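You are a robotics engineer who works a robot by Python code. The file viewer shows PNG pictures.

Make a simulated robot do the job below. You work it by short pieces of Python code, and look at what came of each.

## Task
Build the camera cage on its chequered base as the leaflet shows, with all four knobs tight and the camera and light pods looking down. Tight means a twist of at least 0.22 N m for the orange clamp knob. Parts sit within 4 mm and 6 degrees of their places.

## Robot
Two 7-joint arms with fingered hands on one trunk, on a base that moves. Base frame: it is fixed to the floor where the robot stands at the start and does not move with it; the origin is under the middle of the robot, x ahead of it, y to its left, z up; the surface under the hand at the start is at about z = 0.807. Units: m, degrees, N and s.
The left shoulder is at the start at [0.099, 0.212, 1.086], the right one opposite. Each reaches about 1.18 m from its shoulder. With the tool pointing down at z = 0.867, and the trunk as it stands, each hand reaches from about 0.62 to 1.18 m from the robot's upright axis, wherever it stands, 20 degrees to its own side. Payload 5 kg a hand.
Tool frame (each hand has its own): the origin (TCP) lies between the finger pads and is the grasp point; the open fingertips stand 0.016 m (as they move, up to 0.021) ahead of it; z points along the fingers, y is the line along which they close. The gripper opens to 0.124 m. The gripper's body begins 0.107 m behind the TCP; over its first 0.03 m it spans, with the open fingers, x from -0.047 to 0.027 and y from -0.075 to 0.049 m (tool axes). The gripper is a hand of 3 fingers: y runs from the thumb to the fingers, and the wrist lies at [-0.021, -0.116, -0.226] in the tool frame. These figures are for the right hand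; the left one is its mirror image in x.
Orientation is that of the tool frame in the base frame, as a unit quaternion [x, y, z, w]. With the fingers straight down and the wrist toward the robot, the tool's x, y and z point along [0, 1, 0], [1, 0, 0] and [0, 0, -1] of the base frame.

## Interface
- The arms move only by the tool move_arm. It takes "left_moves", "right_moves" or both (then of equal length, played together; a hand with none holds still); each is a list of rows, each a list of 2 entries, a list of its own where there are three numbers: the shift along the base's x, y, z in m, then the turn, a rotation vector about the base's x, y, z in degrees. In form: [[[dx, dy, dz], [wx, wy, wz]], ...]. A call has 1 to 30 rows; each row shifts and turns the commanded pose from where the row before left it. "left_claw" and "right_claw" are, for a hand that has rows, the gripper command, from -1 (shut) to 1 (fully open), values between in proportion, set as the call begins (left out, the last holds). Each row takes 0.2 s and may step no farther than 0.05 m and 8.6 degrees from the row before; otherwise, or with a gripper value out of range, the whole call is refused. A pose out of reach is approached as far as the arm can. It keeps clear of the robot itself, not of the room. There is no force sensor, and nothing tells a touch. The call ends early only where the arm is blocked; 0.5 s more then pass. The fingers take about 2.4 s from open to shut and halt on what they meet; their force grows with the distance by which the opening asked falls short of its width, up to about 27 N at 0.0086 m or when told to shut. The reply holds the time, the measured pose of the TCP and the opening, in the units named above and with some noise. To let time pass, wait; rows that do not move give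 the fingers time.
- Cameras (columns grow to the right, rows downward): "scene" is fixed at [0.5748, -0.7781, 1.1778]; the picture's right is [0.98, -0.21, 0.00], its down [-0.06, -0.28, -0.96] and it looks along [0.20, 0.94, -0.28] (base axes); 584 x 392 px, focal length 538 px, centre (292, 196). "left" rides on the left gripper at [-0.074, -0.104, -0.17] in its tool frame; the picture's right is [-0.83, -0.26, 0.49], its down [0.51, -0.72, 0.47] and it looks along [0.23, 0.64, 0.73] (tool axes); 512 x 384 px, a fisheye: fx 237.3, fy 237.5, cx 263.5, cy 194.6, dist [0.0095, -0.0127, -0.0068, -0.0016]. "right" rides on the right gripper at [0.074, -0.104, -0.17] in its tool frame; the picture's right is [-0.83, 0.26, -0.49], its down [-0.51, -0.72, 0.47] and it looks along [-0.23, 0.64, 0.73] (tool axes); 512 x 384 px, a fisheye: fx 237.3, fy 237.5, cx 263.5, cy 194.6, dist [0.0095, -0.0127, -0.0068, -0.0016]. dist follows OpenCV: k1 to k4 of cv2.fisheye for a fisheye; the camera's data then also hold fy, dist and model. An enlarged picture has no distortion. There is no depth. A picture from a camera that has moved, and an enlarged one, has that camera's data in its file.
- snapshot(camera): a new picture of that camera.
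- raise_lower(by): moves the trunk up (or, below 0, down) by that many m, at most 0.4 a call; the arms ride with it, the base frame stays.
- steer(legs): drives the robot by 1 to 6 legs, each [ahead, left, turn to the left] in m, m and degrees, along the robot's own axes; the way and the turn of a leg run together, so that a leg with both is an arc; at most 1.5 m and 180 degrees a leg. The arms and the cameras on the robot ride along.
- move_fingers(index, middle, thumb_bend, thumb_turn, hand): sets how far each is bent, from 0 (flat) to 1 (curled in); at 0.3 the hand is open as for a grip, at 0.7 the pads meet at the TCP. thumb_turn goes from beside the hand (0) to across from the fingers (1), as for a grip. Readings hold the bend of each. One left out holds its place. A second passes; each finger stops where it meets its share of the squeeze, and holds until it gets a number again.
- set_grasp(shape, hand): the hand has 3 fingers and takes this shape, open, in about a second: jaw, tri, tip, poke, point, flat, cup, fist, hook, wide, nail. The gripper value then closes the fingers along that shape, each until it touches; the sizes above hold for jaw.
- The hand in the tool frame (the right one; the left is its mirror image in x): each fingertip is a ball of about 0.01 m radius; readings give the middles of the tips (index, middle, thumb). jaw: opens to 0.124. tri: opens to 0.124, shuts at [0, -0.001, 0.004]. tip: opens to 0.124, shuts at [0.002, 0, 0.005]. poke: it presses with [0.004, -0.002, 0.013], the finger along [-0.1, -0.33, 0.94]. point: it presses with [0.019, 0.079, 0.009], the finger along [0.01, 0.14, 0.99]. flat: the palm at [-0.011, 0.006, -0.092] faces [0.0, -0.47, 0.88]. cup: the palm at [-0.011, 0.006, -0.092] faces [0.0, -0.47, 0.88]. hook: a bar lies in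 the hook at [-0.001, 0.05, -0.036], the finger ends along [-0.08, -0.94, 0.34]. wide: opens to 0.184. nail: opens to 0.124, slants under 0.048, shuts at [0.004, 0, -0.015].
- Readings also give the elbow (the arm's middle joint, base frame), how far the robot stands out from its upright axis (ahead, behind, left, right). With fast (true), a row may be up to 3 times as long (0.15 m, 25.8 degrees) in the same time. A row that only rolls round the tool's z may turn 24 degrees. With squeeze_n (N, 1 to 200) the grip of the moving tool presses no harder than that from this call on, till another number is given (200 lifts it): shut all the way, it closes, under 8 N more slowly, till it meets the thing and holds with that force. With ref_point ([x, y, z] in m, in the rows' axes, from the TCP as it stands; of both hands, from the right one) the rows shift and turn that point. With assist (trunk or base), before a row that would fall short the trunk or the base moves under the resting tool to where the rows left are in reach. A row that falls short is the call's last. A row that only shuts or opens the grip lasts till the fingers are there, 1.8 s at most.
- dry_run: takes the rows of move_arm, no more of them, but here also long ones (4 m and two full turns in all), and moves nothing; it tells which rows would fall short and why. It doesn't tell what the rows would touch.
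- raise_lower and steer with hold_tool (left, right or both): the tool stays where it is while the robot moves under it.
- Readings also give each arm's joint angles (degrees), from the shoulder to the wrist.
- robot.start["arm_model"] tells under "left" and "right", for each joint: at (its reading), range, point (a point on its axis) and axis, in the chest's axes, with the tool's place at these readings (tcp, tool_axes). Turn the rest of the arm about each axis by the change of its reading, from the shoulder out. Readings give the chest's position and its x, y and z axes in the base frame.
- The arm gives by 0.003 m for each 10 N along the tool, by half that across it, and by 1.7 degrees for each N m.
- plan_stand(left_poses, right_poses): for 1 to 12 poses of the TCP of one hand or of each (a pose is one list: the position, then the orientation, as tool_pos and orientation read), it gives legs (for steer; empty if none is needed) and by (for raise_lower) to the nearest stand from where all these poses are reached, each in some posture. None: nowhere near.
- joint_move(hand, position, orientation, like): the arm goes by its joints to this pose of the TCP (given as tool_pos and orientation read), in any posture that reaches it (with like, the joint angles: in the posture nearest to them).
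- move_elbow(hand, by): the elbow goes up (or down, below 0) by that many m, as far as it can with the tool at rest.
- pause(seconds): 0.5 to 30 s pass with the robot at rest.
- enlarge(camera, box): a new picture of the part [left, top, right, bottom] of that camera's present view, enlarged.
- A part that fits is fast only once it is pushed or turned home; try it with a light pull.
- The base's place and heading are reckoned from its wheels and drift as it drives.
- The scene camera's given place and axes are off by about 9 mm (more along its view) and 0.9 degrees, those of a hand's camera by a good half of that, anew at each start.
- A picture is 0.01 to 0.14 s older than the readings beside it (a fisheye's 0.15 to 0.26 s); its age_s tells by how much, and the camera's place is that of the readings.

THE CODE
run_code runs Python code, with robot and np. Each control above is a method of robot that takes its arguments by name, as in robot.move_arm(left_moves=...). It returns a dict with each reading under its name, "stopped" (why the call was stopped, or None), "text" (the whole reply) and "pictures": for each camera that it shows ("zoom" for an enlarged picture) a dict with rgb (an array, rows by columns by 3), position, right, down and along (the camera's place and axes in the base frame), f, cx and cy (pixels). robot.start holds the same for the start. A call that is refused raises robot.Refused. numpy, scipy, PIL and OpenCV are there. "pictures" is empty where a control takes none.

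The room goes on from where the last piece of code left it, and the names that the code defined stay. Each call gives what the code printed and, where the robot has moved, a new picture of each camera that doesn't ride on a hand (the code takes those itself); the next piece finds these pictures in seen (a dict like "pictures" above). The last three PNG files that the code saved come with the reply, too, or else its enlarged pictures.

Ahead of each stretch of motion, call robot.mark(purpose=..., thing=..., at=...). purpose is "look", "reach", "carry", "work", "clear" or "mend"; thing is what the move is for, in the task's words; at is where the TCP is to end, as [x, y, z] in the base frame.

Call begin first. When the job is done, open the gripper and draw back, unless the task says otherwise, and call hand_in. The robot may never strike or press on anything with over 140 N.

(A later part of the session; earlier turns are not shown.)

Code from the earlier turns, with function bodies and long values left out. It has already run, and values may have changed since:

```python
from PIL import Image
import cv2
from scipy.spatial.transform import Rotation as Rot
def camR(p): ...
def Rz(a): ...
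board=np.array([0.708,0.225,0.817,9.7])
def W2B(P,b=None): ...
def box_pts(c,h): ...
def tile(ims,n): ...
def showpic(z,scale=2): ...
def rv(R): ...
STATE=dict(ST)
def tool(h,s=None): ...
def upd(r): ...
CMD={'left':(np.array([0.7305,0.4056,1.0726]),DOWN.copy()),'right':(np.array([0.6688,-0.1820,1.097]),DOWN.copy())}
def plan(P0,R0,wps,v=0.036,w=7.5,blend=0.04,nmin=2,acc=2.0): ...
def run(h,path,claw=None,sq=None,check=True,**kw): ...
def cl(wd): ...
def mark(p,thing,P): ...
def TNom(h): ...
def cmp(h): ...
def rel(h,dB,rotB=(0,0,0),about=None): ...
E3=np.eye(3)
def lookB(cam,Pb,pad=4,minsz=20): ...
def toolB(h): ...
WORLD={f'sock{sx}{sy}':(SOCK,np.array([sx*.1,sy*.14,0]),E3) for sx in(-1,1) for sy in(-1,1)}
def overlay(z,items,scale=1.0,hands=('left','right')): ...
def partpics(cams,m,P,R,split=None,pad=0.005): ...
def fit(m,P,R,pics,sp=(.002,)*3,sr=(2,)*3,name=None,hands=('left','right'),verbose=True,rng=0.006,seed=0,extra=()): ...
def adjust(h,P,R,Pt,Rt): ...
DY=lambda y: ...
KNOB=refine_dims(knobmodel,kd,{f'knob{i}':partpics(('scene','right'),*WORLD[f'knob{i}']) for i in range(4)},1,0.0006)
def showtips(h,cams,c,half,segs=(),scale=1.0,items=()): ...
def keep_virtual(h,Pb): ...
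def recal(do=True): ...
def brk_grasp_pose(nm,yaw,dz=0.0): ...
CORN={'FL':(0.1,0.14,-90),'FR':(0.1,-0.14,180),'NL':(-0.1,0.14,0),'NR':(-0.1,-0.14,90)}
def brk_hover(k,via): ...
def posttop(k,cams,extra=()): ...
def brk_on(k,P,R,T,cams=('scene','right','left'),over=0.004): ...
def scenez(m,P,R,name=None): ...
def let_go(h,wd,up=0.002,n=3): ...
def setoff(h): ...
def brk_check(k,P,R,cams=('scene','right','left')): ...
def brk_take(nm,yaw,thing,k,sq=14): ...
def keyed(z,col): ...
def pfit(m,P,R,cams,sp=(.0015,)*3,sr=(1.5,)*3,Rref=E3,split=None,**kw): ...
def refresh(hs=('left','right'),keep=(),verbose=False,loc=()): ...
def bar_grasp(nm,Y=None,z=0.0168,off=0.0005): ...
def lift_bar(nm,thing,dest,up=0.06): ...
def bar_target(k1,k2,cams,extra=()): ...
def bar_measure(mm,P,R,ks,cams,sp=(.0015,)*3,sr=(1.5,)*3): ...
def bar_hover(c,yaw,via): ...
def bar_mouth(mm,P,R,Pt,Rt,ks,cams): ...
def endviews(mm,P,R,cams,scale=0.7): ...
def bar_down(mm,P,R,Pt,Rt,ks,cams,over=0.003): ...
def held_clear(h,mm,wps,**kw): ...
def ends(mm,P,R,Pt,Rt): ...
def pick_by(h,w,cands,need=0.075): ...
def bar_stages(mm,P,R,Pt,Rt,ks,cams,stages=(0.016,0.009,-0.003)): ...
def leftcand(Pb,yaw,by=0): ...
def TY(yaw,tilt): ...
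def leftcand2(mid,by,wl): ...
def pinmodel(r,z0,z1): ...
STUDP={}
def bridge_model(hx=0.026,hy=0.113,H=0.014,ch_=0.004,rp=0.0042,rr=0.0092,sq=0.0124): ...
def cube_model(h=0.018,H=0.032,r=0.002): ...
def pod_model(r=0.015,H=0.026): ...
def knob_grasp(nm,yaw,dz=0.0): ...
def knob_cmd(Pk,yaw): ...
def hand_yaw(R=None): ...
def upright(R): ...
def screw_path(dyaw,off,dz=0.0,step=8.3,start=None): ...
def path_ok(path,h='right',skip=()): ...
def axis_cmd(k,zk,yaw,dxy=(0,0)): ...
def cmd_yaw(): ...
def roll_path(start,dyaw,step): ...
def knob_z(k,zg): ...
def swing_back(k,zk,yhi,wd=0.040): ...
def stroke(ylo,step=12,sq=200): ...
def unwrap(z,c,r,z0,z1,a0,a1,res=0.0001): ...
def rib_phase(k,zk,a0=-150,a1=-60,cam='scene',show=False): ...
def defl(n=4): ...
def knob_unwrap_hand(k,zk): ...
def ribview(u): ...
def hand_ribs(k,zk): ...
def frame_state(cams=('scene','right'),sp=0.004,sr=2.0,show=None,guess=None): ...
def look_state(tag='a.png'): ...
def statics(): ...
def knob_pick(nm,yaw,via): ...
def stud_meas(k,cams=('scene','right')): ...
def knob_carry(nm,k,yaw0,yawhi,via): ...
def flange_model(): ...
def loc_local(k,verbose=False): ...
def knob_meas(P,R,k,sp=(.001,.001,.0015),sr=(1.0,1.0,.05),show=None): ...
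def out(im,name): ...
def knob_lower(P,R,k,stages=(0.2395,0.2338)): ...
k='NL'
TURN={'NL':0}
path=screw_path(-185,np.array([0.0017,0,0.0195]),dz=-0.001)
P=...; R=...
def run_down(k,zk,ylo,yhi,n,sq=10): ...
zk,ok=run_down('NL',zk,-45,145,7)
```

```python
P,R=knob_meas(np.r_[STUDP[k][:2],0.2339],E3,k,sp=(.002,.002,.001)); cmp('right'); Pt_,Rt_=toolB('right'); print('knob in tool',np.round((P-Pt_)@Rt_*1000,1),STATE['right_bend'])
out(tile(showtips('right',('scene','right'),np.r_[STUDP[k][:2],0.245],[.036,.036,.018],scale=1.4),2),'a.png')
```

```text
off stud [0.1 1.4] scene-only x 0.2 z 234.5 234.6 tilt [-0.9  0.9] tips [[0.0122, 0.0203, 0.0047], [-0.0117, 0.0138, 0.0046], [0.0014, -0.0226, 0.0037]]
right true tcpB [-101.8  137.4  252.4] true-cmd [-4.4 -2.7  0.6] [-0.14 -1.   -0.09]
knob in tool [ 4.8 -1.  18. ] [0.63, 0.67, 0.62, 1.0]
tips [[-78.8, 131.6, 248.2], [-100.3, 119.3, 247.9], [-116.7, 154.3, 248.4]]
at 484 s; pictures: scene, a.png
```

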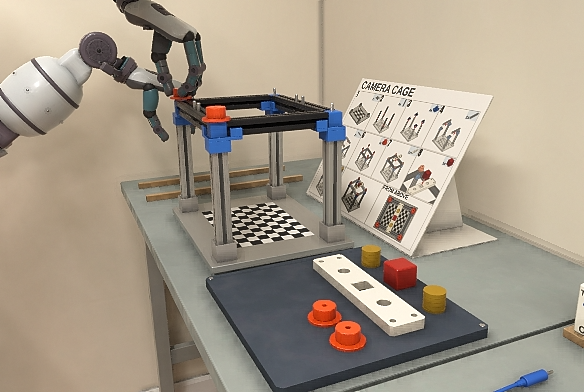

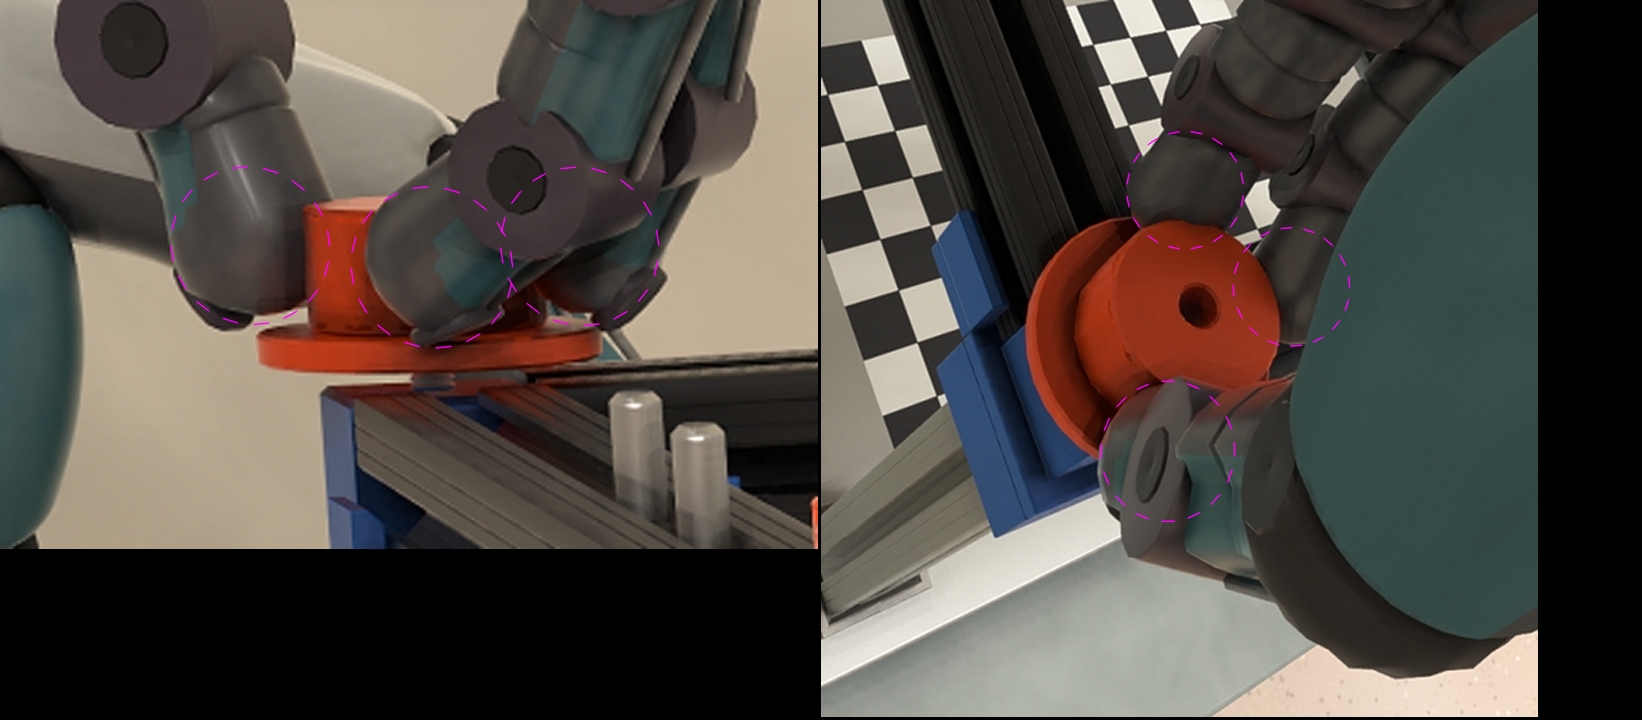

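```python
CORR={k_:np.zeros(2) for k_ in CORN}
def knob_in_tool(k,zk,show=None):
    P,R=knob_meas(np.r_[STUDP[k][:2],zk],E3,k,sp=(.0007,.0007,.0005),sr=(.3,.3,.05),show=show); Pt_,Rt_=toolB('right')
    d=P-Pt_; print('  knob in tool',np.round(d@Rt_*1000,1),'board',np.round(d*1000,1)); return d,d@Rt_
def swing_back(k,zk,yhi,wd=0.043):
    y=cmd_yaw(); A=axis_cmd(k,zk,y); Bq=axis_cmd(k,zk,yhi,CORR[k])
    return run('right',[CMD['right'],A]+roll_path(A,yhi-y,20)+[Bq],claw=cl(wd))
def recentre(k,zk,tol=0.0013):
    d,dt=knob_in_tool(k,zk); e=d[:2]-(DY(cmd_yaw())@GC)[:2]
    if np.linalg.norm(e)>tol:
        run('right',plan(*CMD['right'],[rel('right',np.r_[e*0.85,0])],v=0.002)); CORR[k]+=e*0.85
        d,dt=knob_in_tool(k,zk)
    else: CORR[k]+=e*0.5
    return dt
GC=np.array([0.0004,-0.0003,0])
def stroke2(dyaw,dt,sq=10,step=8.3,press=0.0005):
    path=[CMD['right']]+screw_path(-dyaw,np.r_[dt[:2]-GC[:2],0.0195],dz=-dyaw/360e3-press,step=step)
    r=run('right',path,claw=-1,sq=sq); print('   tips',STATE['right_fingertips']); return r
def skewed():
    t=np.array(STATE['right_fingertips']); return STATE['right_grip_width']<0.016 or abs(t[0,1]-t[1,1])>0.006 or abs(t[2,0])>0.003
def run_down(k,zk,ylo,yhi,n,sq=10,stop=0.23125):
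    for i in range(n):
        swing_back(k,zk,yhi); dt=recentre(k,zk); zk,pc=knob_z(k,zk); print(k,'turned',TURN[k],'expected %.2f'%(235.0-TURN[k]/360))
        a=min(yhi-ylo,(min(zk,0.235-TURN[k]/360e3+0.0002)-stop)*360e3)
        if a<25: print('near seat'); return zk,dt,'near'
        stroke2(a,dt,sq); TURN[k]+=a; zk-=a/360e3
        if skewed(): print('SKEW'); return zk,dt,'skew'
        if a<yhi-ylo: return zk,dt,'short'
    return zk,dt,'more'
mark('work','orange knob',CMD['right'][0])
zk,dt,st=run_down('NL',0.2339,-45,145,2); print(zk,st,CORR)
```

```text
right t 488.2 tcpB [-97.4 142.3 254. ] read-cmd [0.1 2.2 2.8] [ 0.51 -0.04 -0.38] w 0.0438 elbowB [-0.25 -0.27  0.46] q [106 -11 -85  59 120 -89 -85]
  off stud [0.1 0.4] scene-only x -0.6 z 233.7 233.8 tilt [0.3 0.3] tips [[0.0131, 0.0321, 0.0048], [-0.0119, 0.0313, 0.0056], [-0.0001, -0.0338, 0.0044]]
  knob in tool [ 3.1 -0.4 20. ] board [ -1.6  -2.7 -20. ]
right t 489.5 tcpB [-97.6 139.5 252.2] read-cmd [1.2 1.3 1. ] [ 0.26 -0.02 -0.47] w 0.0438 elbowB [-0.25 -0.27  0.46] q [106 -10 -85  59 120 -89 -84]
  off stud [0.  0.4] scene-only x -0.6 z 233.7 233.8 tilt [0.3 0.2] tips [[0.0131, 0.0321, 0.0048], [-0.0119, 0.0313, 0.0056], [-0.0001, -0.0338, 0.0044]]
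  knob in tool [ 0.1  0.4 19. ] board [ -0.5   0.3 -19. ]
  knob z 233.75 / 233.85 x off -0.6
NL turned 375 expected 233.96
right t 496.3 tcpB [-99.3 141.4 252.4] read-cmd [0.2 1.8 2.3] [-0.01 -0.36 -0.23] w 0.0229 elbowB [-0.25 -0.23  0.51] q [ 113  -16  -94   82   64 -111  129]
   tips [[0.0121, 0.0172, 0.005], [-0.0131, 0.0209, 0.0034], [-0.0006, -0.022, 0.0031]]
right t 500.9 tcpB [-99.  139.5 253. ] read-cmd [-0.2  1.2  2.4] [ 0.06  0.15 -0.32] w 0.0436 elbowB [-0.25 -0.27  0.47] q [106 -11 -86  59 121 -89 -85]
  off stud [0.1 0.7] scene-only x -0.5 z 233.2 233.3 tilt [0.4 0.2] tips [[0.0133, 0.0314, 0.0048], [-0.0117, 0.0309, 0.0035], [-0.0016, -0.0318, 0.0034]]
  knob in tool [-0.6  0.3 20.4] board [ -0.1   0.6 -20.4]
  knob z 233.28 / 233.41 x off -0.7
NL turned 565 expected 233.43
right t 507.9 tcpB [-97.9 140.9 253.2] read-cmd [0.6 0.3 3.6] [-0.18 -0.18  0.03] w 0.0201 elbowB [-0.25 -0.22  0.52] q [ 114  -16  -95   82   66 -110  129]
   tips [[0.0126, 0.0167, 0.0052], [-0.0119, 0.0185, 0.0046], [0.0008, -0.023, 0.0033]]
0.23288545048877407 more {'FL': array([0., 0.]), 'FR': array([0., 0.]), 'NL': array([-0.0014, -0.0013]), 'NR': array([0., 0.])}
at 508 s; pictures: scene, 2767_zoom.png, 2768_zoom.png, 2769_zoom.png
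```

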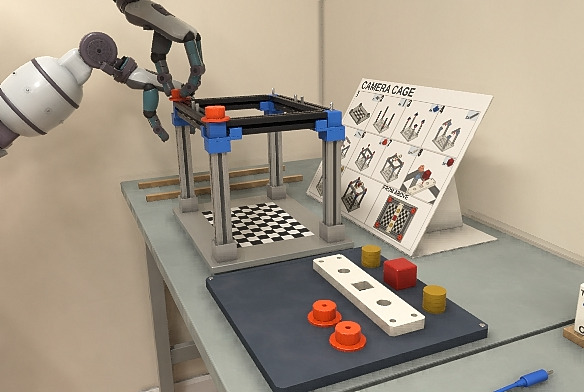

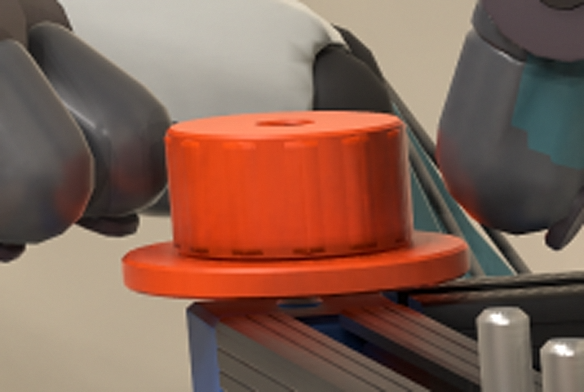

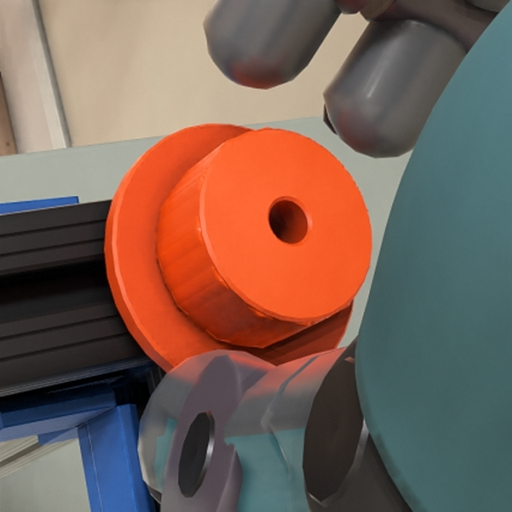

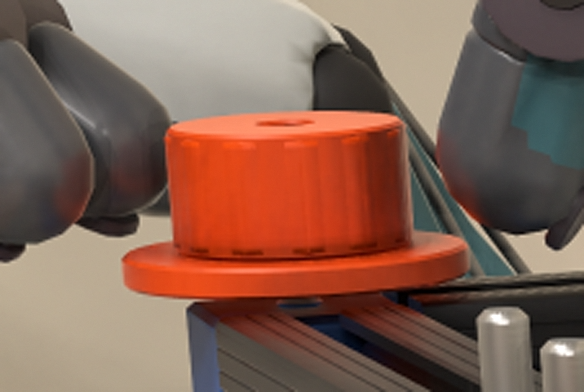

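```python
import io,contextlib
def quiet(fn,*a,keep=('turned','tips [','SKEW','STOP','knob z','knob in tool','near','HUNG'),**kw):
    b=io.StringIO()
    try:
        with contextlib.redirect_stdout(b): r=fn(*a,**kw)
    finally:
        for l in b.getvalue().split('\n'):
            if any(s in l for s in keep) and 'off stud' not in l: print(l)
    return r
zk,dt,st=quiet(run_down,'NL',zk,-45,145,3); print(zk,st,CORR,TURN,cmd_yaw())
```

```text
knob in tool [ 0.3  0.5 22. ] board [ -0.8   0.  -22. ]
  knob z 232.78 / 232.90 x off -1.1
NL turned 755 expected 232.90
   tips [[0.0114, 0.0177, 0.0054], [-0.0127, 0.0168, 0.0038], [0.0001, -0.0229, 0.0036]]
  knob in tool [ 0.7 -0.5 23.4] board [ -0.2  -0.9 -23.4]
  knob z 232.29 / 232.40 x off -0.6
NL turned 945 expected 232.38
   tips [[0.013, 0.0166, 0.0047], [-0.0121, 0.0163, 0.0053], [0.0001, -0.0247, 0.0034]]
  knob in tool [ 0.2  0.4 24.1] board [ -0.7   0.1 -24.1]
  knob z 232.01 / 232.11 x off -1.3
NL turned 1135 expected 231.85
   tips [[0.0133, 0.0208, 0.0053], [-0.0128, 0.0192, 0.0041], [0.0002, -0.0218, 0.0039]]
0.2315785338020312 more {'FL': array([0., 0.]), 'FR': array([0., 0.]), 'NL': array([-0.0023, -0.0009]), 'NR': array([0., 0.])} {'NL': 1325} -44.99999999999994
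at 543 s; pictures: scene, 2831_zoom.png, 2832_zoom.png, 2833_zoom.png
```

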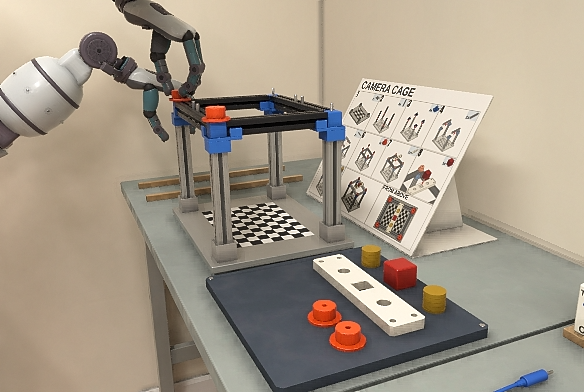

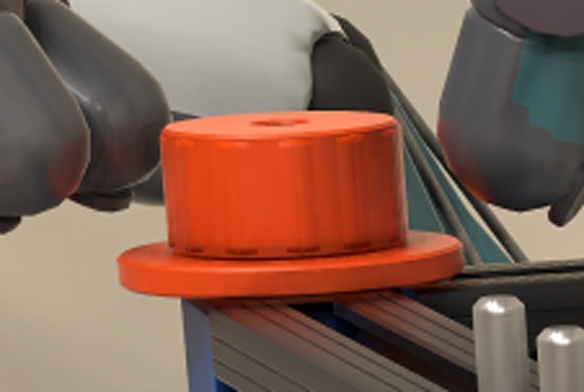

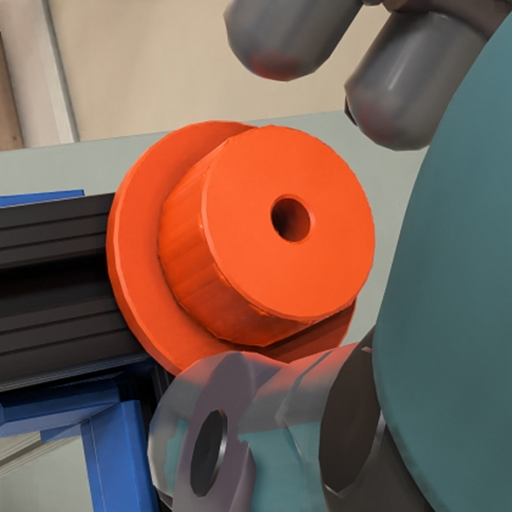

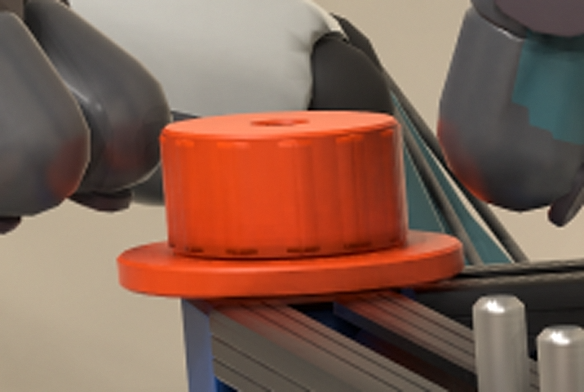

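```python
def readavg(h='right',n=3):
    D=[]
    for i in range(n):
        upd(robot.pause(seconds=0.5)); P,R=tool(h); D.append(np.r_[(P-CMD[h][0])@Rz(board[3])*1000,np.degrees(rv(R@CMD[h][1].T))@Rz(board[3])])
    D=np.array(D); print(np.round(D,2)); return D.mean(0)
r=robot.pause(seconds=0.5); print(r['text'][:1500])
d=readavg(n=3)
```

```text
t: 543.3
left_tool_pos: [0.5788, 0.565, 0.9442]
left_orientation: [0.642, 0.76, 0.081, 0.065]
left_grip_width: 0.0449
left_shape: jaw
left_bend: [0.56, 0.56, 0.56, 1.0]
left_fingertips: [[-0.0079, 0.0318, 0.0051], [0.0161, 0.0314, 0.0044], [0.0, -0.0324, 0.0027]]
left_joint angles: [15.7, 31.6, 30.7, 118.9, 36.5, -76.7, 0.5]
left_elbow: [0.0509, 0.4769, 0.9093]
right_tool_pos: [0.5872, 0.3436, 1.0693]
right_orientation: [0.887, 0.463, 0.002, 0.001]
right_grip_width: 0.0208
right_shape: tri
right_bend: [0.63, 0.64, 0.63, 1.0]
right_fingertips: [[0.0133, 0.0208, 0.0053], [-0.0128, 0.0192, 0.0041], [0.0002, -0.0218, 0.0039]]
right_joint angles: [112.2, -15.6, -93.1, 82.3, 63.6, -111.4, 128.1]
right_elbow: [0.5018, -0.0483, 1.3212]
trunk travel left (down, up): [-0.495, 0.068]
robot x, y, heading: [-0.0026, -0.0003, -0.0]
stands out: [0.648, 0.26, 0.628, 0.293]
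chest position: [0.0343, 0.0006, 1.3137]
chest axes: [[0.9374, 0.0, -0.3482], [0.0, 1.0, -0.0001], [0.3482, 0.0001, 0.9374]]
[[ 0.37  1.14  6.38 -0.04 -0.25  0.23]
 [ 0.47  1.12  6.58 -0.04 -0.25  0.23]
 [ 0.47  1.12  6.58 -0.04 -0.25  0.23]]
at 545 s; pictures: scene
```

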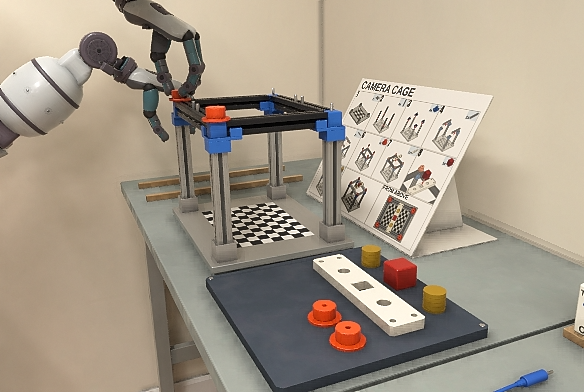

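```python
def qrows(P0,R0,path):
    rows=[]; poses=[]; Pc,Rc=np.array(P0,float),np.array(R0,float)
    for i,(P,R) in enumerate(path):
        d=np.round(P-Pc,4); w=np.round(np.degrees(rv(R@Rc.T)),1)
        if np.linalg.norm(d)<0.0003: d=np.zeros(3)
        if abs(w[2])>8.55: w[:2]=0; d=d if np.linalg.norm(d)>0.001 else np.zeros(3)
        Pc=Pc+d; Rc=Rot.from_rotvec(np.radians(w)).as_matrix()@Rc
        rows.append([[float(x) for x in d],[float(x) for x in w]]); poses.append((Pc,Rc))
    return rows,poses
def run(h,path,claw=None,sq=None,check=True,**kw):
    rows,poses=qrows(*CMD[h],path); first=True
    nchunk=int(np.ceil(len(rows)/30)); size=int(np.ceil(len(rows)/nchunk))
    for k in range(0,len(rows),size):
        a={h+'_moves':rows[k:k+size]}; a.update(kw)
        if first and claw is not None: a[h+'_claw']=float(claw)
        if first and sq is not None: a['squeeze_n']=sq
        first=False
        r=upd(robot.move_arm(**a)); CMD[h]=poses[min(k+size,len(rows))-1]
        if r['stopped']: print('STOPPED',r['stopped']); CMD[h]=tool(h); break
    P,R=tool(h); dP=(P-CMD[h][0])@Rz(board[3]); dR=np.degrees(rv(R@CMD[h][1].T))@Rz(board[3])
    if check: print(h,'t',STATE['t'],'tcpB',np.round(W2B(P)*1000,1),'read-cmd',np.round(dP*1000,1),np.round(dR,2),'w',STATE[h+'_grip_width'],'elbowB',np.round(W2B(STATE[h+'_elbow']),2),'q',np.round(STATE[h+'_joint angles']).astype(int))
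    return r
CMD['right']=(CMD['right'][0]+[0,0,0.0045],CMD['right'][1])
mark('work','orange knob',axis_cmd('NL',zk,145)[0])
swing_back('NL',zk,145); dt=recentre('NL',zk); zk,pc=knob_z('NL',zk); ph,u=rib_phase('NL',zk); out(showpic(pc,1.2),'a.png')
```

```text
right t 550.1 tcpB [-99.5 141.1 251.5] read-cmd [0.3 1.9 2.7] [0.02 0.26 0.19] w 0.0401 elbowB [-0.25 -0.27  0.46] q [106 -11 -85  59 120 -90 -85]
  off stud [0.6 1.3] scene-only x -0.7 z 231.6 231.7 tilt [0.2 0. ] tips [[0.0119, 0.0311, 0.0049], [-0.0124, 0.0305, 0.0053], [-0.0001, -0.0329, 0.0034]]
  knob in tool [-0.6 -0.5 19.2] board [  0.6   0.3 -19.2]
  knob z 231.78 / 231.88 x off -1.2
  rib phase 19.8 amp 0.070 z 231.90 n 360
at 551 s; pictures: scene, a.png
```

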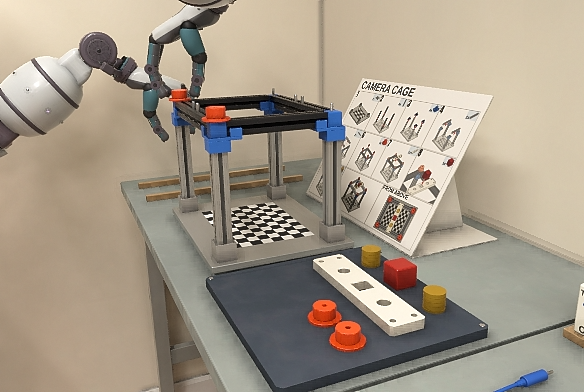

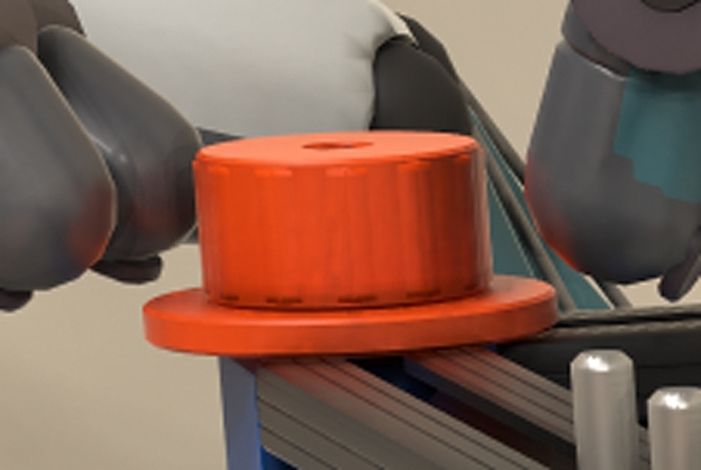

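```python
def brk_z(k):
    m,P0,R0=WORLD['brk'+k]; P0=np.r_[P0[:2],0.1822]; pics=partpics(['scene'],m,P0,R0); WORLD.setdefault('_k',(KNOB,np.r_[STUDP[k][:2],0.2315],E3))
    P2,R2=fit(m,P0,R0,pics,sp=(.0008,.00002,.001),sr=(.05,.4,.4),name='brk'+k,verbose=False,rng=0.003); WORLD.pop('_k')
    print(k,'bracket z %.2f'%(P2[2]*1000),'x %.1f'%(P2[0]*1000),np.round(np.degrees(rv(R2@R0.T)),1)); return overlay(pics[0],[(m,P2,R2)],1.2)
out(tile([brk_z(k_) for k_ in CORN],2),'a.png')
```

```text
FL bracket z 182.20 x 100.0 [0.  0.  0.3]
FR bracket z 182.48 x 99.1 [-0.  -0.1 -0.4]
NL bracket z 182.45 x -99.6 [ 0.   0.1 -0.3]
NR bracket z 182.30 x -99.9 [ 0.   0.3 -0.4]
at 551 s; pictures: a.png
```

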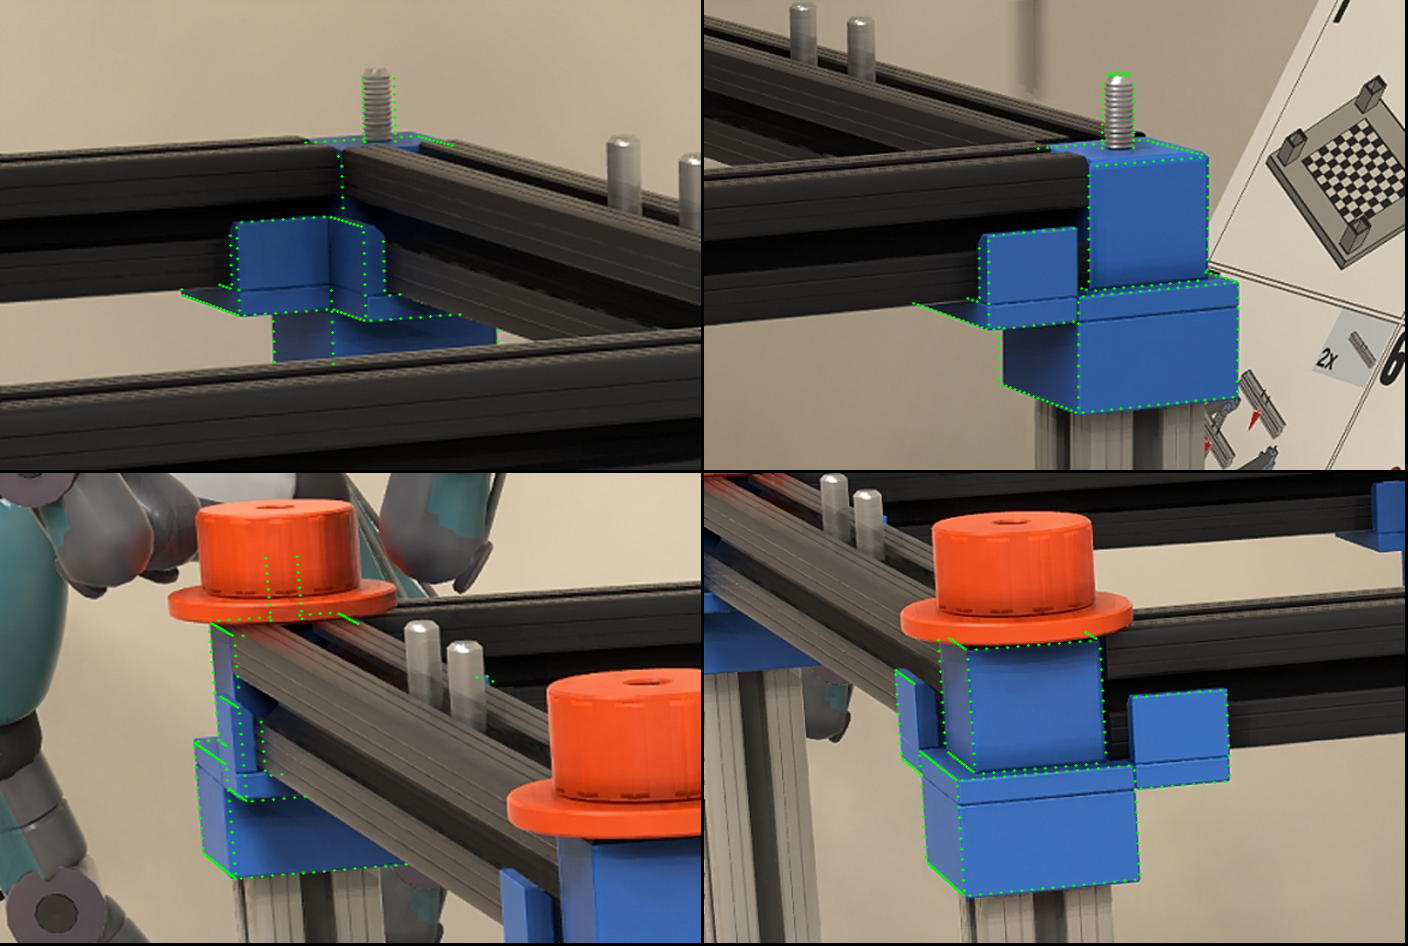

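```python
def cam_yaw(n=1):
    Y=[]
    for i in range(n):
        p=robot.snapshot(camera='right')['pictures']['right']; Rc=camR(p); tp,tR=TNom('right'); R=Rc.T@tR
        Y.append(np.degrees(rv(R@CMD['right'][1].T))@Rz(board[3]))
    return np.array(Y),p
Y,p=cam_yaw(4); print(Y,p['right'],p['down'],p['along'],p['position']); print(STATE['right_orientation'])
```

```text
[[-0.0032  0.2134  0.135 ]
 [-0.0032  0.2134  0.135 ]
 [-0.0032  0.2134  0.135 ]
 [-0.0032  0.2134  0.135 ]] [0.1145 0.8633 0.4915] [ 0.8665  0.1552 -0.4743] [-0.4859  0.4803 -0.7303] [0.6509 0.2335 1.2373]
[-0.538, 0.843, 0.001, -0.002]
at 551 s; pictures: none, as the robot has not moved
```

```python
def release_twist(wd=0.043):
    upd(robot.pause(seconds=0.5)); y0=cam_yaw()[0][0]; p0=tool('right')[0]; t0=STATE['right_fingertips']
    run('right',[CMD['right']],claw=cl(wd),check=False); upd(robot.pause(seconds=0.5)); y1=cam_yaw()[0][0]
    print('  loaded',np.round(y0,2),'free',np.round(y1,2),'twist %.2f Nm'%((y0[2]-y1[2])/1.7),'shift',np.round((p0-tool('right')[0])@Rz(board[3])*1000,1),'tips',t0); return (y0[2]-y1[2])/1.7
def swing_back(k,zk,yhi,wd=0.043,opened=False):
    y=cmd_yaw(); A=axis_cmd(k,zk,y); Bq=axis_cmd(k,zk,yhi,CORR[k])
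    return run('right',([] if opened else [CMD['right']])+[A]+roll_path(A,yhi-y,20)+[Bq],claw=None if opened else cl(wd))
stroke2(190,dt,sq=12,press=0.0008); tw=release_twist()
swing_back('NL',zk-0.0005,145,opened=True); dt=recentre('NL',zk-0.0005); zk,pc=knob_z('NL',zk-0.0005); ph2,u=rib_phase('NL',zk); print('phase change',(ph-ph2)%30,'free run would be',190%30); ph=ph2
```

```text
right t 557.3 tcpB [-98.  142.7 252. ] read-cmd [0.3 2.  4.4] [-0.29 -0.21  0.13] w 0.0178 elbowB [-0.25 -0.23  0.51] q [ 113  -16  -95   82   65 -110  128]
   tips [[0.0125, 0.0179, 0.005], [-0.012, 0.0202, 0.0045], [0.0001, -0.0223, 0.0039]]
  loaded [-0.33 -0.17  0.33] free [-0.3  -0.17  0.38] twist -0.03 Nm shift [-0.4 -0.4  1.3] tips [[0.0125, 0.0179, 0.005], [-0.012, 0.0202, 0.0045], [0.0001, -0.0223, 0.0039]]
right t 563.0 tcpB [-99.5 140.9 252.3] read-cmd [-0.   1.3  3.7] [-0.18  0.42 -0.32] w 0.0414 elbowB [-0.24 -0.27  0.46] q [106 -11 -85  59 120 -90 -84]
  off stud [0.7 1.1] scene-only x -0.5 z 230.9 231.0 tilt [0.3 0.3] tips [[0.0123, 0.0302, 0.0053], [-0.0126, 0.0315, 0.0051], [-0.0004, -0.0317, 0.0038]]
  knob in tool [ 0.4 -1.2 20.7] board [  0.5  -1.  -20.7]
  knob z 231.05 / 231.17 x off -0.8
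  rib phase 15.4 amp 0.064 z 231.15 n 360
phase change 4.393257848260539 free run would be 10
at 564 s; pictures: scene, 2895_zoom.png, 2896_zoom.png, 2897_zoom.png
```

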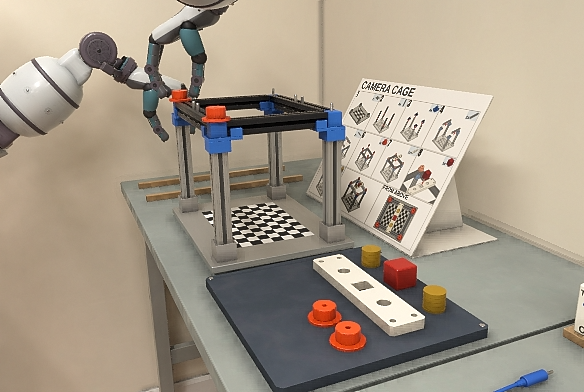

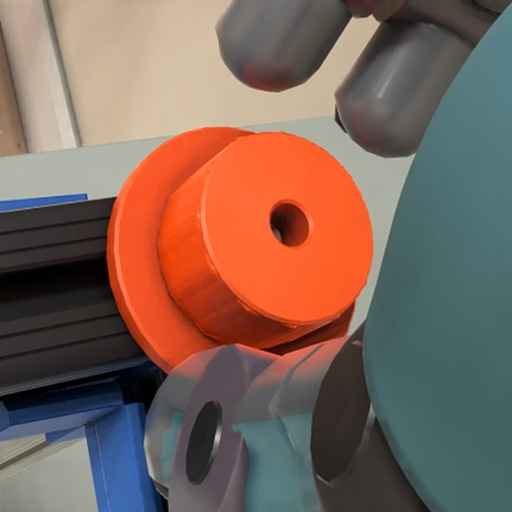

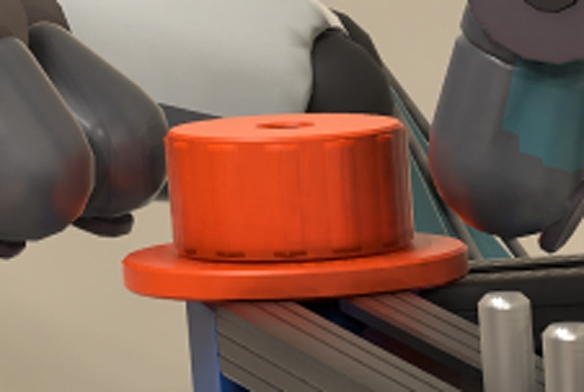

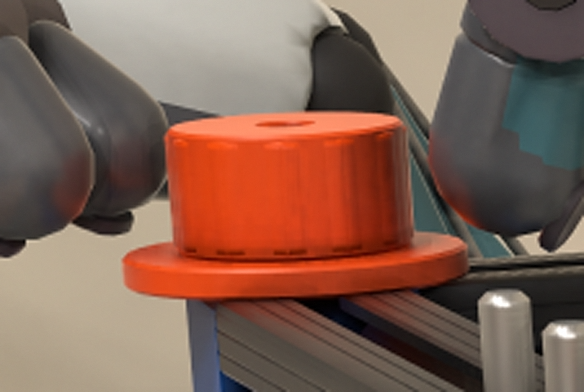

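```python
CMD['right']=(CMD['right'][0]+[0,0,0.0015],CMD['right'][1])
def ribs_hand(k,zk):
    P,R=knob_meas(np.r_[STUDP[k][:2],zk],E3,k,sp=(.0015,.0015,.0005),sr=(.5,.5,.05)); Pt_,Rt_=toolB('right')
    z=partpics(['right'],KNOB,P,E3)[0]; y=hand_yaw(); a0=y+65; u=unwrap(z,P,0.015,0.0,0.021,a0,a0+85)
    g=cv2.GaussianBlur(u.astype(np.float32),(0,0),1.2); lg=np.log(g[...,0]+g[...,1]+20)[40:150]; pr=np.abs(np.median(np.gradient(lg,axis=1),axis=0)); pr=np.maximum(pr-cv2.blur(pr[None],(61,1))[0],0); pr=np.minimum(pr,np.percentile(pr,96))
    ang=65+np.arange(len(pr))*0.25; phs=np.arange(0,30,0.25)
    sc=[sum((pr*np.exp(-(((ang-ph-o+15)%30-15)/1.0)**2)).sum() for o in(-8,0,8)) for ph in phs]; ph=phs[int(np.argmax(sc))]
    yw=cam_yaw()[0][0]
    print('  yaw %.0f'%y,'hand-frame rib %.1f'%ph,'q %.2f'%(max(sc)/np.mean(sc)),'knob in tool',np.round((P-Pt_)@Rt_*1000,1),'off',np.round((P-STUDP[k])[:2]*1000,1),'wrist %.2f'%yw[2],'tips',STATE['right_fingertips'])
    return ph,ribview(u)
def turn(a,sq=None,step=7,close=False):
    return run('right',([CMD['right']] if close else [])+roll_path(CMD['right'],-a,step),claw=-1 if close else None,sq=sq,check=False)
KEEP=('hand-frame','STOP','twist')
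run('right',plan(*CMD['right'],[rel('right',[0.0004,-0.0008,-0.0015])],v=0.002))
U=[quiet(ribs_hand,'NL',zk,keep=KEEP)[1]]
mark('work','orange knob',CMD['right'][0])
turn(40,sq=13,close=True); U.append(quiet(ribs_hand,'NL',zk,keep=KEEP)[1])
if not skewed(): turn(20); U.append(quiet(ribs_hand,'NL',zk,keep=KEEP)[1])
out(tile(U,1),'a.png')
```

```text
right t 564.2 tcpB [-99.1 140.5 250.2] read-cmd [0.1 1.7 1.6] [-0.18  0.42 -0.32] w 0.0414 elbowB [-0.24 -0.27  0.46] q [106 -11 -85  59 120 -90 -84]
  yaw 145 hand-frame rib 1.5 q 1.62 knob in tool [-0.7 -0.1 19.8] off [0.2 0.8] wrist -0.25 tips [[0.0123, 0.0302, 0.0053], [-0.0126, 0.0315, 0.0051], [-0.0004, -0.0317, 0.0038]]
  yaw 105 hand-frame rib 25.5 q 1.73 knob in tool [-0.9  0.9 19.9] off [0.8 1.5] wrist 0.35 tips [[0.0131, 0.0184, 0.0047], [-0.0126, 0.0236, 0.0049], [-0.001, -0.0227, 0.0043]]
  yaw 85 hand-frame rib 15.5 q 2.09 knob in tool [-1.6  0.5 19.4] off [0.5 2.2] wrist 0.14 tips [[0.0124, 0.0181, 0.0053], [-0.0131, 0.0241, 0.0061], [0.0013, -0.0227, 0.0039]]
at 570 s; pictures: scene, a.png
```

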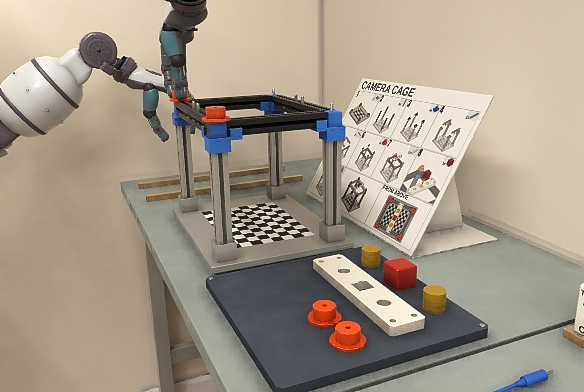

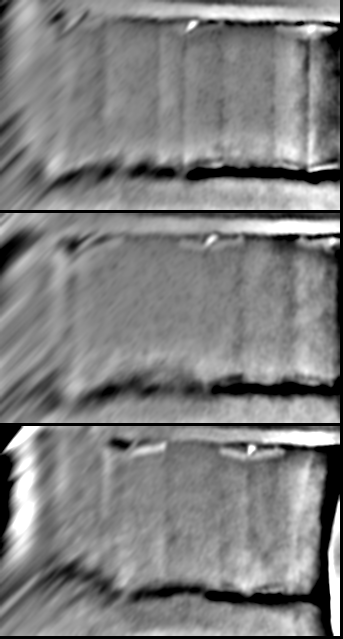

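```python
tw=release_twist()
ph,u=quiet(ribs_hand,'NL',zk,keep=KEEP); U.append(u); out(tile(U,1),'a.png'); knob_z('NL',zk)
```

```text
loaded [ 0.15 -0.    0.14] free [ 0.14 -0.    0.08] twist 0.03 Nm shift [-0.1  0.   0.1] tips [[0.0124, 0.0181, 0.0053], [-0.0131, 0.0241, 0.0061], [0.0013, -0.0227, 0.0039]]
  yaw 85 hand-frame rib 7.2 q 1.77 knob in tool [-0.7  0.1 18.9] off [0.5 1.9] wrist 0.08 tips [[0.0123, 0.0312, 0.0047], [-0.0124, 0.0311, 0.0052], [0.0004, -0.0332, 0.0046]]
  knob z 230.95 / 230.98 x off -0.8
at 573 s; pictures: scene, a.png
```

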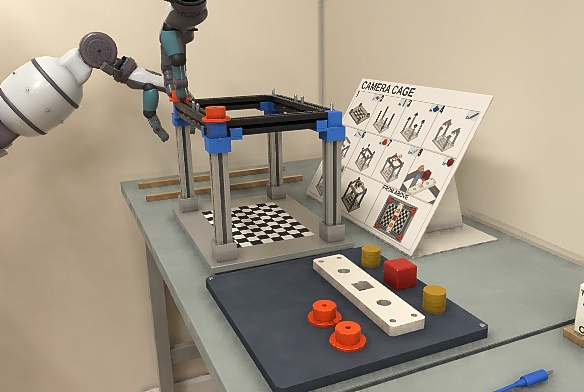

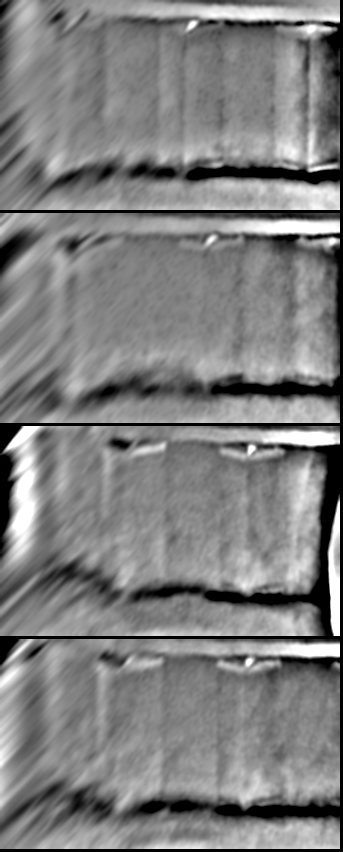

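```python
def watch(n=4):
    for i in range(n):
        upd(robot.pause(seconds=0.5)); print('  t',STATE['t'],'w',STATE['right_grip_width'],STATE['right_fingertips'],STATE['right_bend'],'wrist',np.round(cam_yaw()[0][0],2))
r=run('right',[CMD['right']],claw=-1,sq=20); print(STATE['right_fingertips']); watch(5)
ph,u=quiet(ribs_hand,'NL',zk,keep=KEEP); U=[U[-1],u]
out(np.hstack([tile(U,1),cv2.resize(lookB('right',box_pts(np.r_[STUDP['NL'][:2],0.245],[.03,.03,.015]))['rgb'].astype(np.uint8),(426,426))]),'a.png')
```

```text
right t 574.3 tcpB [-99.6 140.8 250.6] read-cmd [-0.5  2.   2. ] [0.24 0.08 0.15] w 0.0228 elbowB [-0.25 -0.39  0.5 ] q [112   3 -94  87 101 -50 -16]
[[0.0114, 0.0177, 0.0051], [-0.013, 0.0238, 0.0049], [-0.0001, -0.0228, 0.0039]]
  t 574.8 w 0.0228 [[0.0132, 0.0182, 0.0058], [-0.0116, 0.0242, 0.006], [0.0004, -0.0218, 0.0035]] [0.64, 0.61, 0.63, 1.0] wrist [ 0.41 -0.07  0.16]
  t 575.3 w 0.0228 [[0.0132, 0.0182, 0.0058], [-0.0116, 0.0242, 0.006], [0.0004, -0.0218, 0.0035]] [0.64, 0.61, 0.63, 1.0] wrist [ 0.42 -0.07  0.16]
  t 575.8 w 0.0228 [[0.0132, 0.0182, 0.0058], [-0.0116, 0.0242, 0.006], [0.0004, -0.0218, 0.0035]] [0.64, 0.61, 0.63, 1.0] wrist [ 0.41 -0.07  0.16]
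  t 576.3 w 0.0228 [[0.0132, 0.0182, 0.0058], [-0.0116, 0.0242, 0.006], [0.0004, -0.0218, 0.0035]] [0.64, 0.61, 0.63, 1.0] wrist [ 0.41 -0.07  0.16]
  t 576.9 w 0.0228 [[0.0132, 0.0182, 0.0058], [-0.0116, 0.0242, 0.006], [0.0004, -0.0218, 0.0035]] [0.64, 0.61, 0.63, 1.0] wrist [ 0.41 -0.07  0.16]
  yaw 85 hand-frame rib 6.2 q 2.11 knob in tool [-0.7  0.8 19.5] off [0.1 2.2] wrist 0.16 tips [[0.0132, 0.0182, 0.0058], [-0.0116, 0.0242, 0.006], [0.0004, -0.0218, 0.0035]]
at 577 s; pictures: scene, a.png
```

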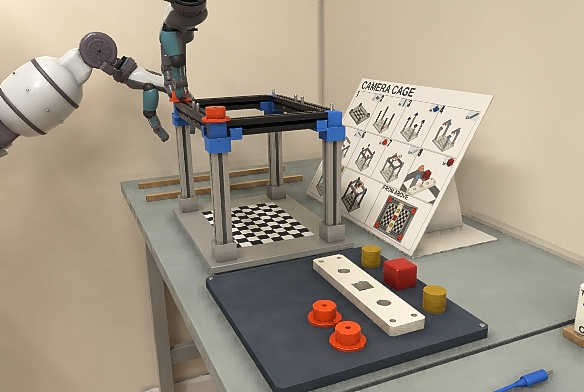

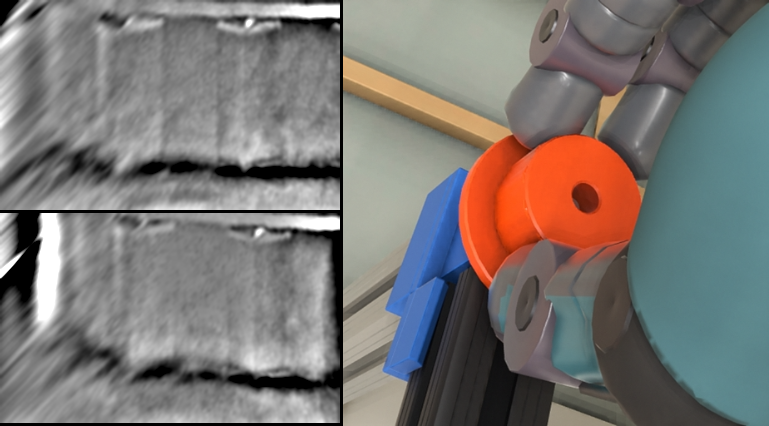

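```python
run('right',[CMD['right']],claw=cl(0.036),check=False)
run('right',plan(*CMD['right'],[rel('right',[0.0005,0.0,0.0018])],v=0.002))
quiet(ribs_hand,'NL',zk,keep=KEEP)
r=run('right',[CMD['right']],claw=-1,sq=20); watch(1)
ph,u=quiet(ribs_hand,'NL',zk,keep=KEEP); U=[u]
out(tile(showtips('right',('scene','right'),np.r_[STUDP[k][:2],0.245],[.036,.036,.018],scale=1.3),2),'a.png')
```

```text
right t 579.5 tcpB [-99.4 140.4 251.2] read-cmd [-0.8  1.6  0.8] [0.13 0.1  0.26] w 0.0356 elbowB [-0.25 -0.39  0.5 ] q [112   3 -94  86 101 -50 -16]
  yaw 85 hand-frame rib 6.8 q 1.52 knob in tool [-0.   0.6 20.6] off [0.8 1.9] wrist 0.22 tips [[0.0116, 0.0268, 0.0044], [-0.0126, 0.0276, 0.0051], [0.0012, -0.0286, 0.0042]]
right t 581.1 tcpB [-99.3 140.3 251.3] read-cmd [-0.7  1.5  0.9] [0.13 0.1  0.26] w 0.0198 elbowB [-0.25 -0.39  0.5 ] q [112   3 -94  86 101 -50 -16]
  t 581.6 w 0.0182 [[0.0124, 0.0184, 0.005], [-0.0123, 0.0179, 0.0052], [0.0016, -0.0217, 0.0047]] [0.63, 0.65, 0.63, 1.0] wrist [0.1  0.04 0.14]
  yaw 85 hand-frame rib 7.2 q 2.13 knob in tool [ 1.2  1.1 20.5] off [-0.2  1.5] wrist 0.13 tips [[0.0124, 0.0184, 0.005], [-0.0123, 0.0179, 0.0052], [0.0016, -0.0217, 0.0047]]
tips [[-108.8, 159.6, 246.5], [-84.3, 157.0, 246.2], [-101.5, 118.7, 246.7]]
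at 582 s; pictures: scene, a.png
```

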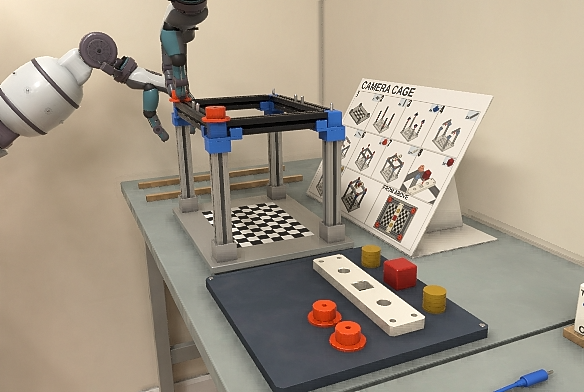

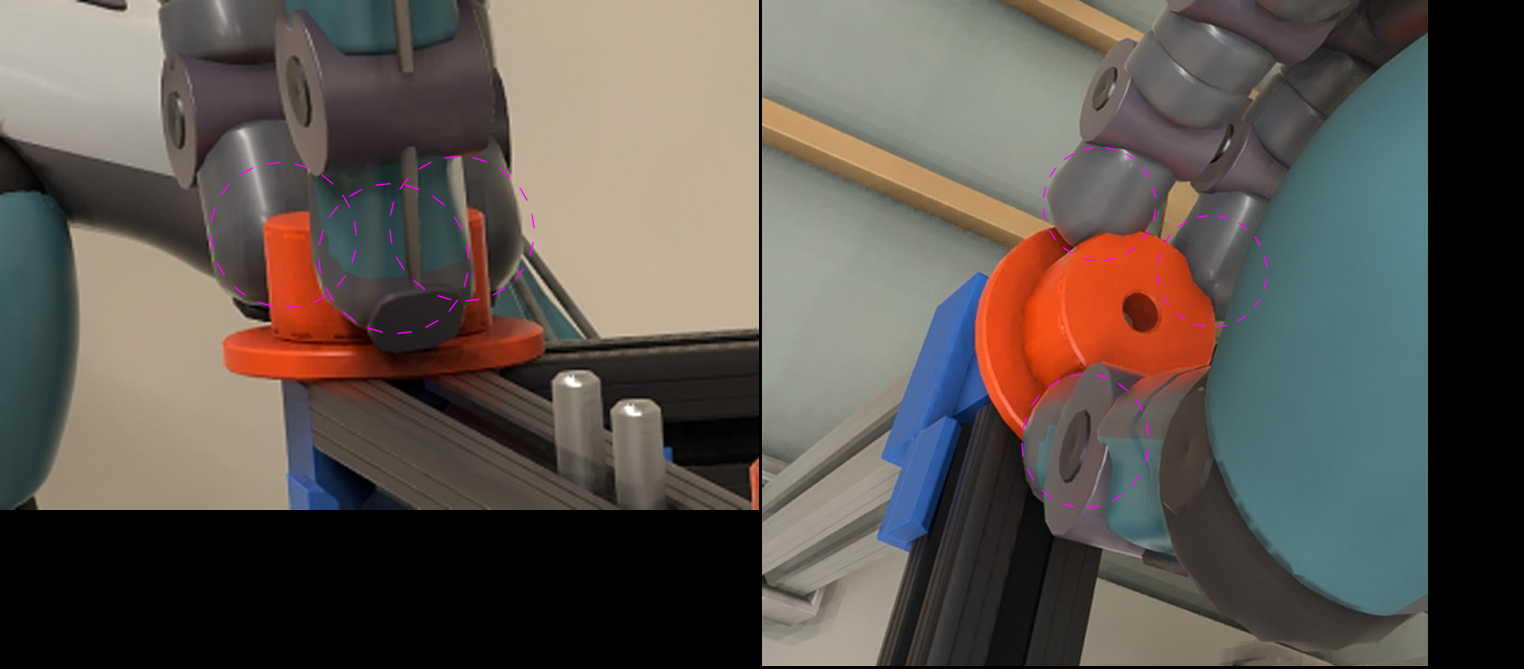

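```python
def ribs_hand(k,zk):
    P,R=knob_meas(np.r_[STUDP[k][:2],zk],E3,k,sp=(.0015,.0015,.0005),sr=(.5,.5,.05)); Pt_,Rt_=toolB('right')
    z=partpics(['right'],KNOB,P,E3)[0]
    P1,_=fit(KNOB,P,E3,[z],sp=(.0005,.0005,.00005),sr=(.05,.05,.05),verbose=False,rng=0.002)
    y=hand_yaw(); a0=y+65; u=unwrap(z,P1,0.015,0.0,0.021,a0,a0+85)
    yw=cam_yaw()[0][0]; d=(P-Pt_)@Rt_
    print('  yaw %.1f'%y,'hand-frame: knob in tool',np.round(d*1000,1),'off',np.round((P-STUDP[k])[:2]*1000,1),'wrist',np.round(yw,2),'w',STATE['right_grip_width'],'tips',STATE['right_fingertips'])
    v=ribview(u).copy()
    for a in range(0,85,10): cv2.line(v,(a*4,95),(a*4,105),(255,255,0),1)
    return d,v
U=[quiet(ribs_hand,'NL',zk,keep=KEEP)[1]]
for i in range(3):
    turn(8,step=4); d,u=quiet(ribs_hand,'NL',zk,keep=KEEP); U.append(u)
    if skewed() or abs(d[0])>0.003: print('skew'); break
out(tile(U,1),'a.png')
```

```text
yaw 85.1 hand-frame: knob in tool [ 1.2  1.1 20.4] off [-0.3  1.4] wrist [0.09 0.02 0.13] w 0.0182 tips [[0.0124, 0.0184, 0.005], [-0.0123, 0.0179, 0.0052], [0.0016, -0.0217, 0.0047]]
  yaw 77.2 hand-frame: knob in tool [-0.6  0.9 20.3] off [0.6 1.4] wrist [0.2  0.22 0.17] w 0.0177 tips [[0.0136, 0.0182, 0.0046], [-0.0126, 0.0198, 0.0053], [-0.0021, -0.0221, 0.0042]]
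  yaw 69.5 hand-frame: knob in tool [-1.1  0.5 19.8] off [0.8 1.1] wrist [0.37 0.12 0.36] w 0.0178 tips [[0.0128, 0.0168, 0.0047], [-0.0126, 0.0198, 0.0053], [-0.0016, -0.0223, 0.0024]]
  yaw 61.8 hand-frame: knob in tool [-0.8  0.2 20. ] off [0.7 0.5] wrist [ 0.24 -0.07  0.81] w 0.0184 tips [[0.0128, 0.0168, 0.0047], [-0.0126, 0.0198, 0.0053], [0.0003, -0.0221, 0.0042]]
at 587 s; pictures: scene, a.png
```

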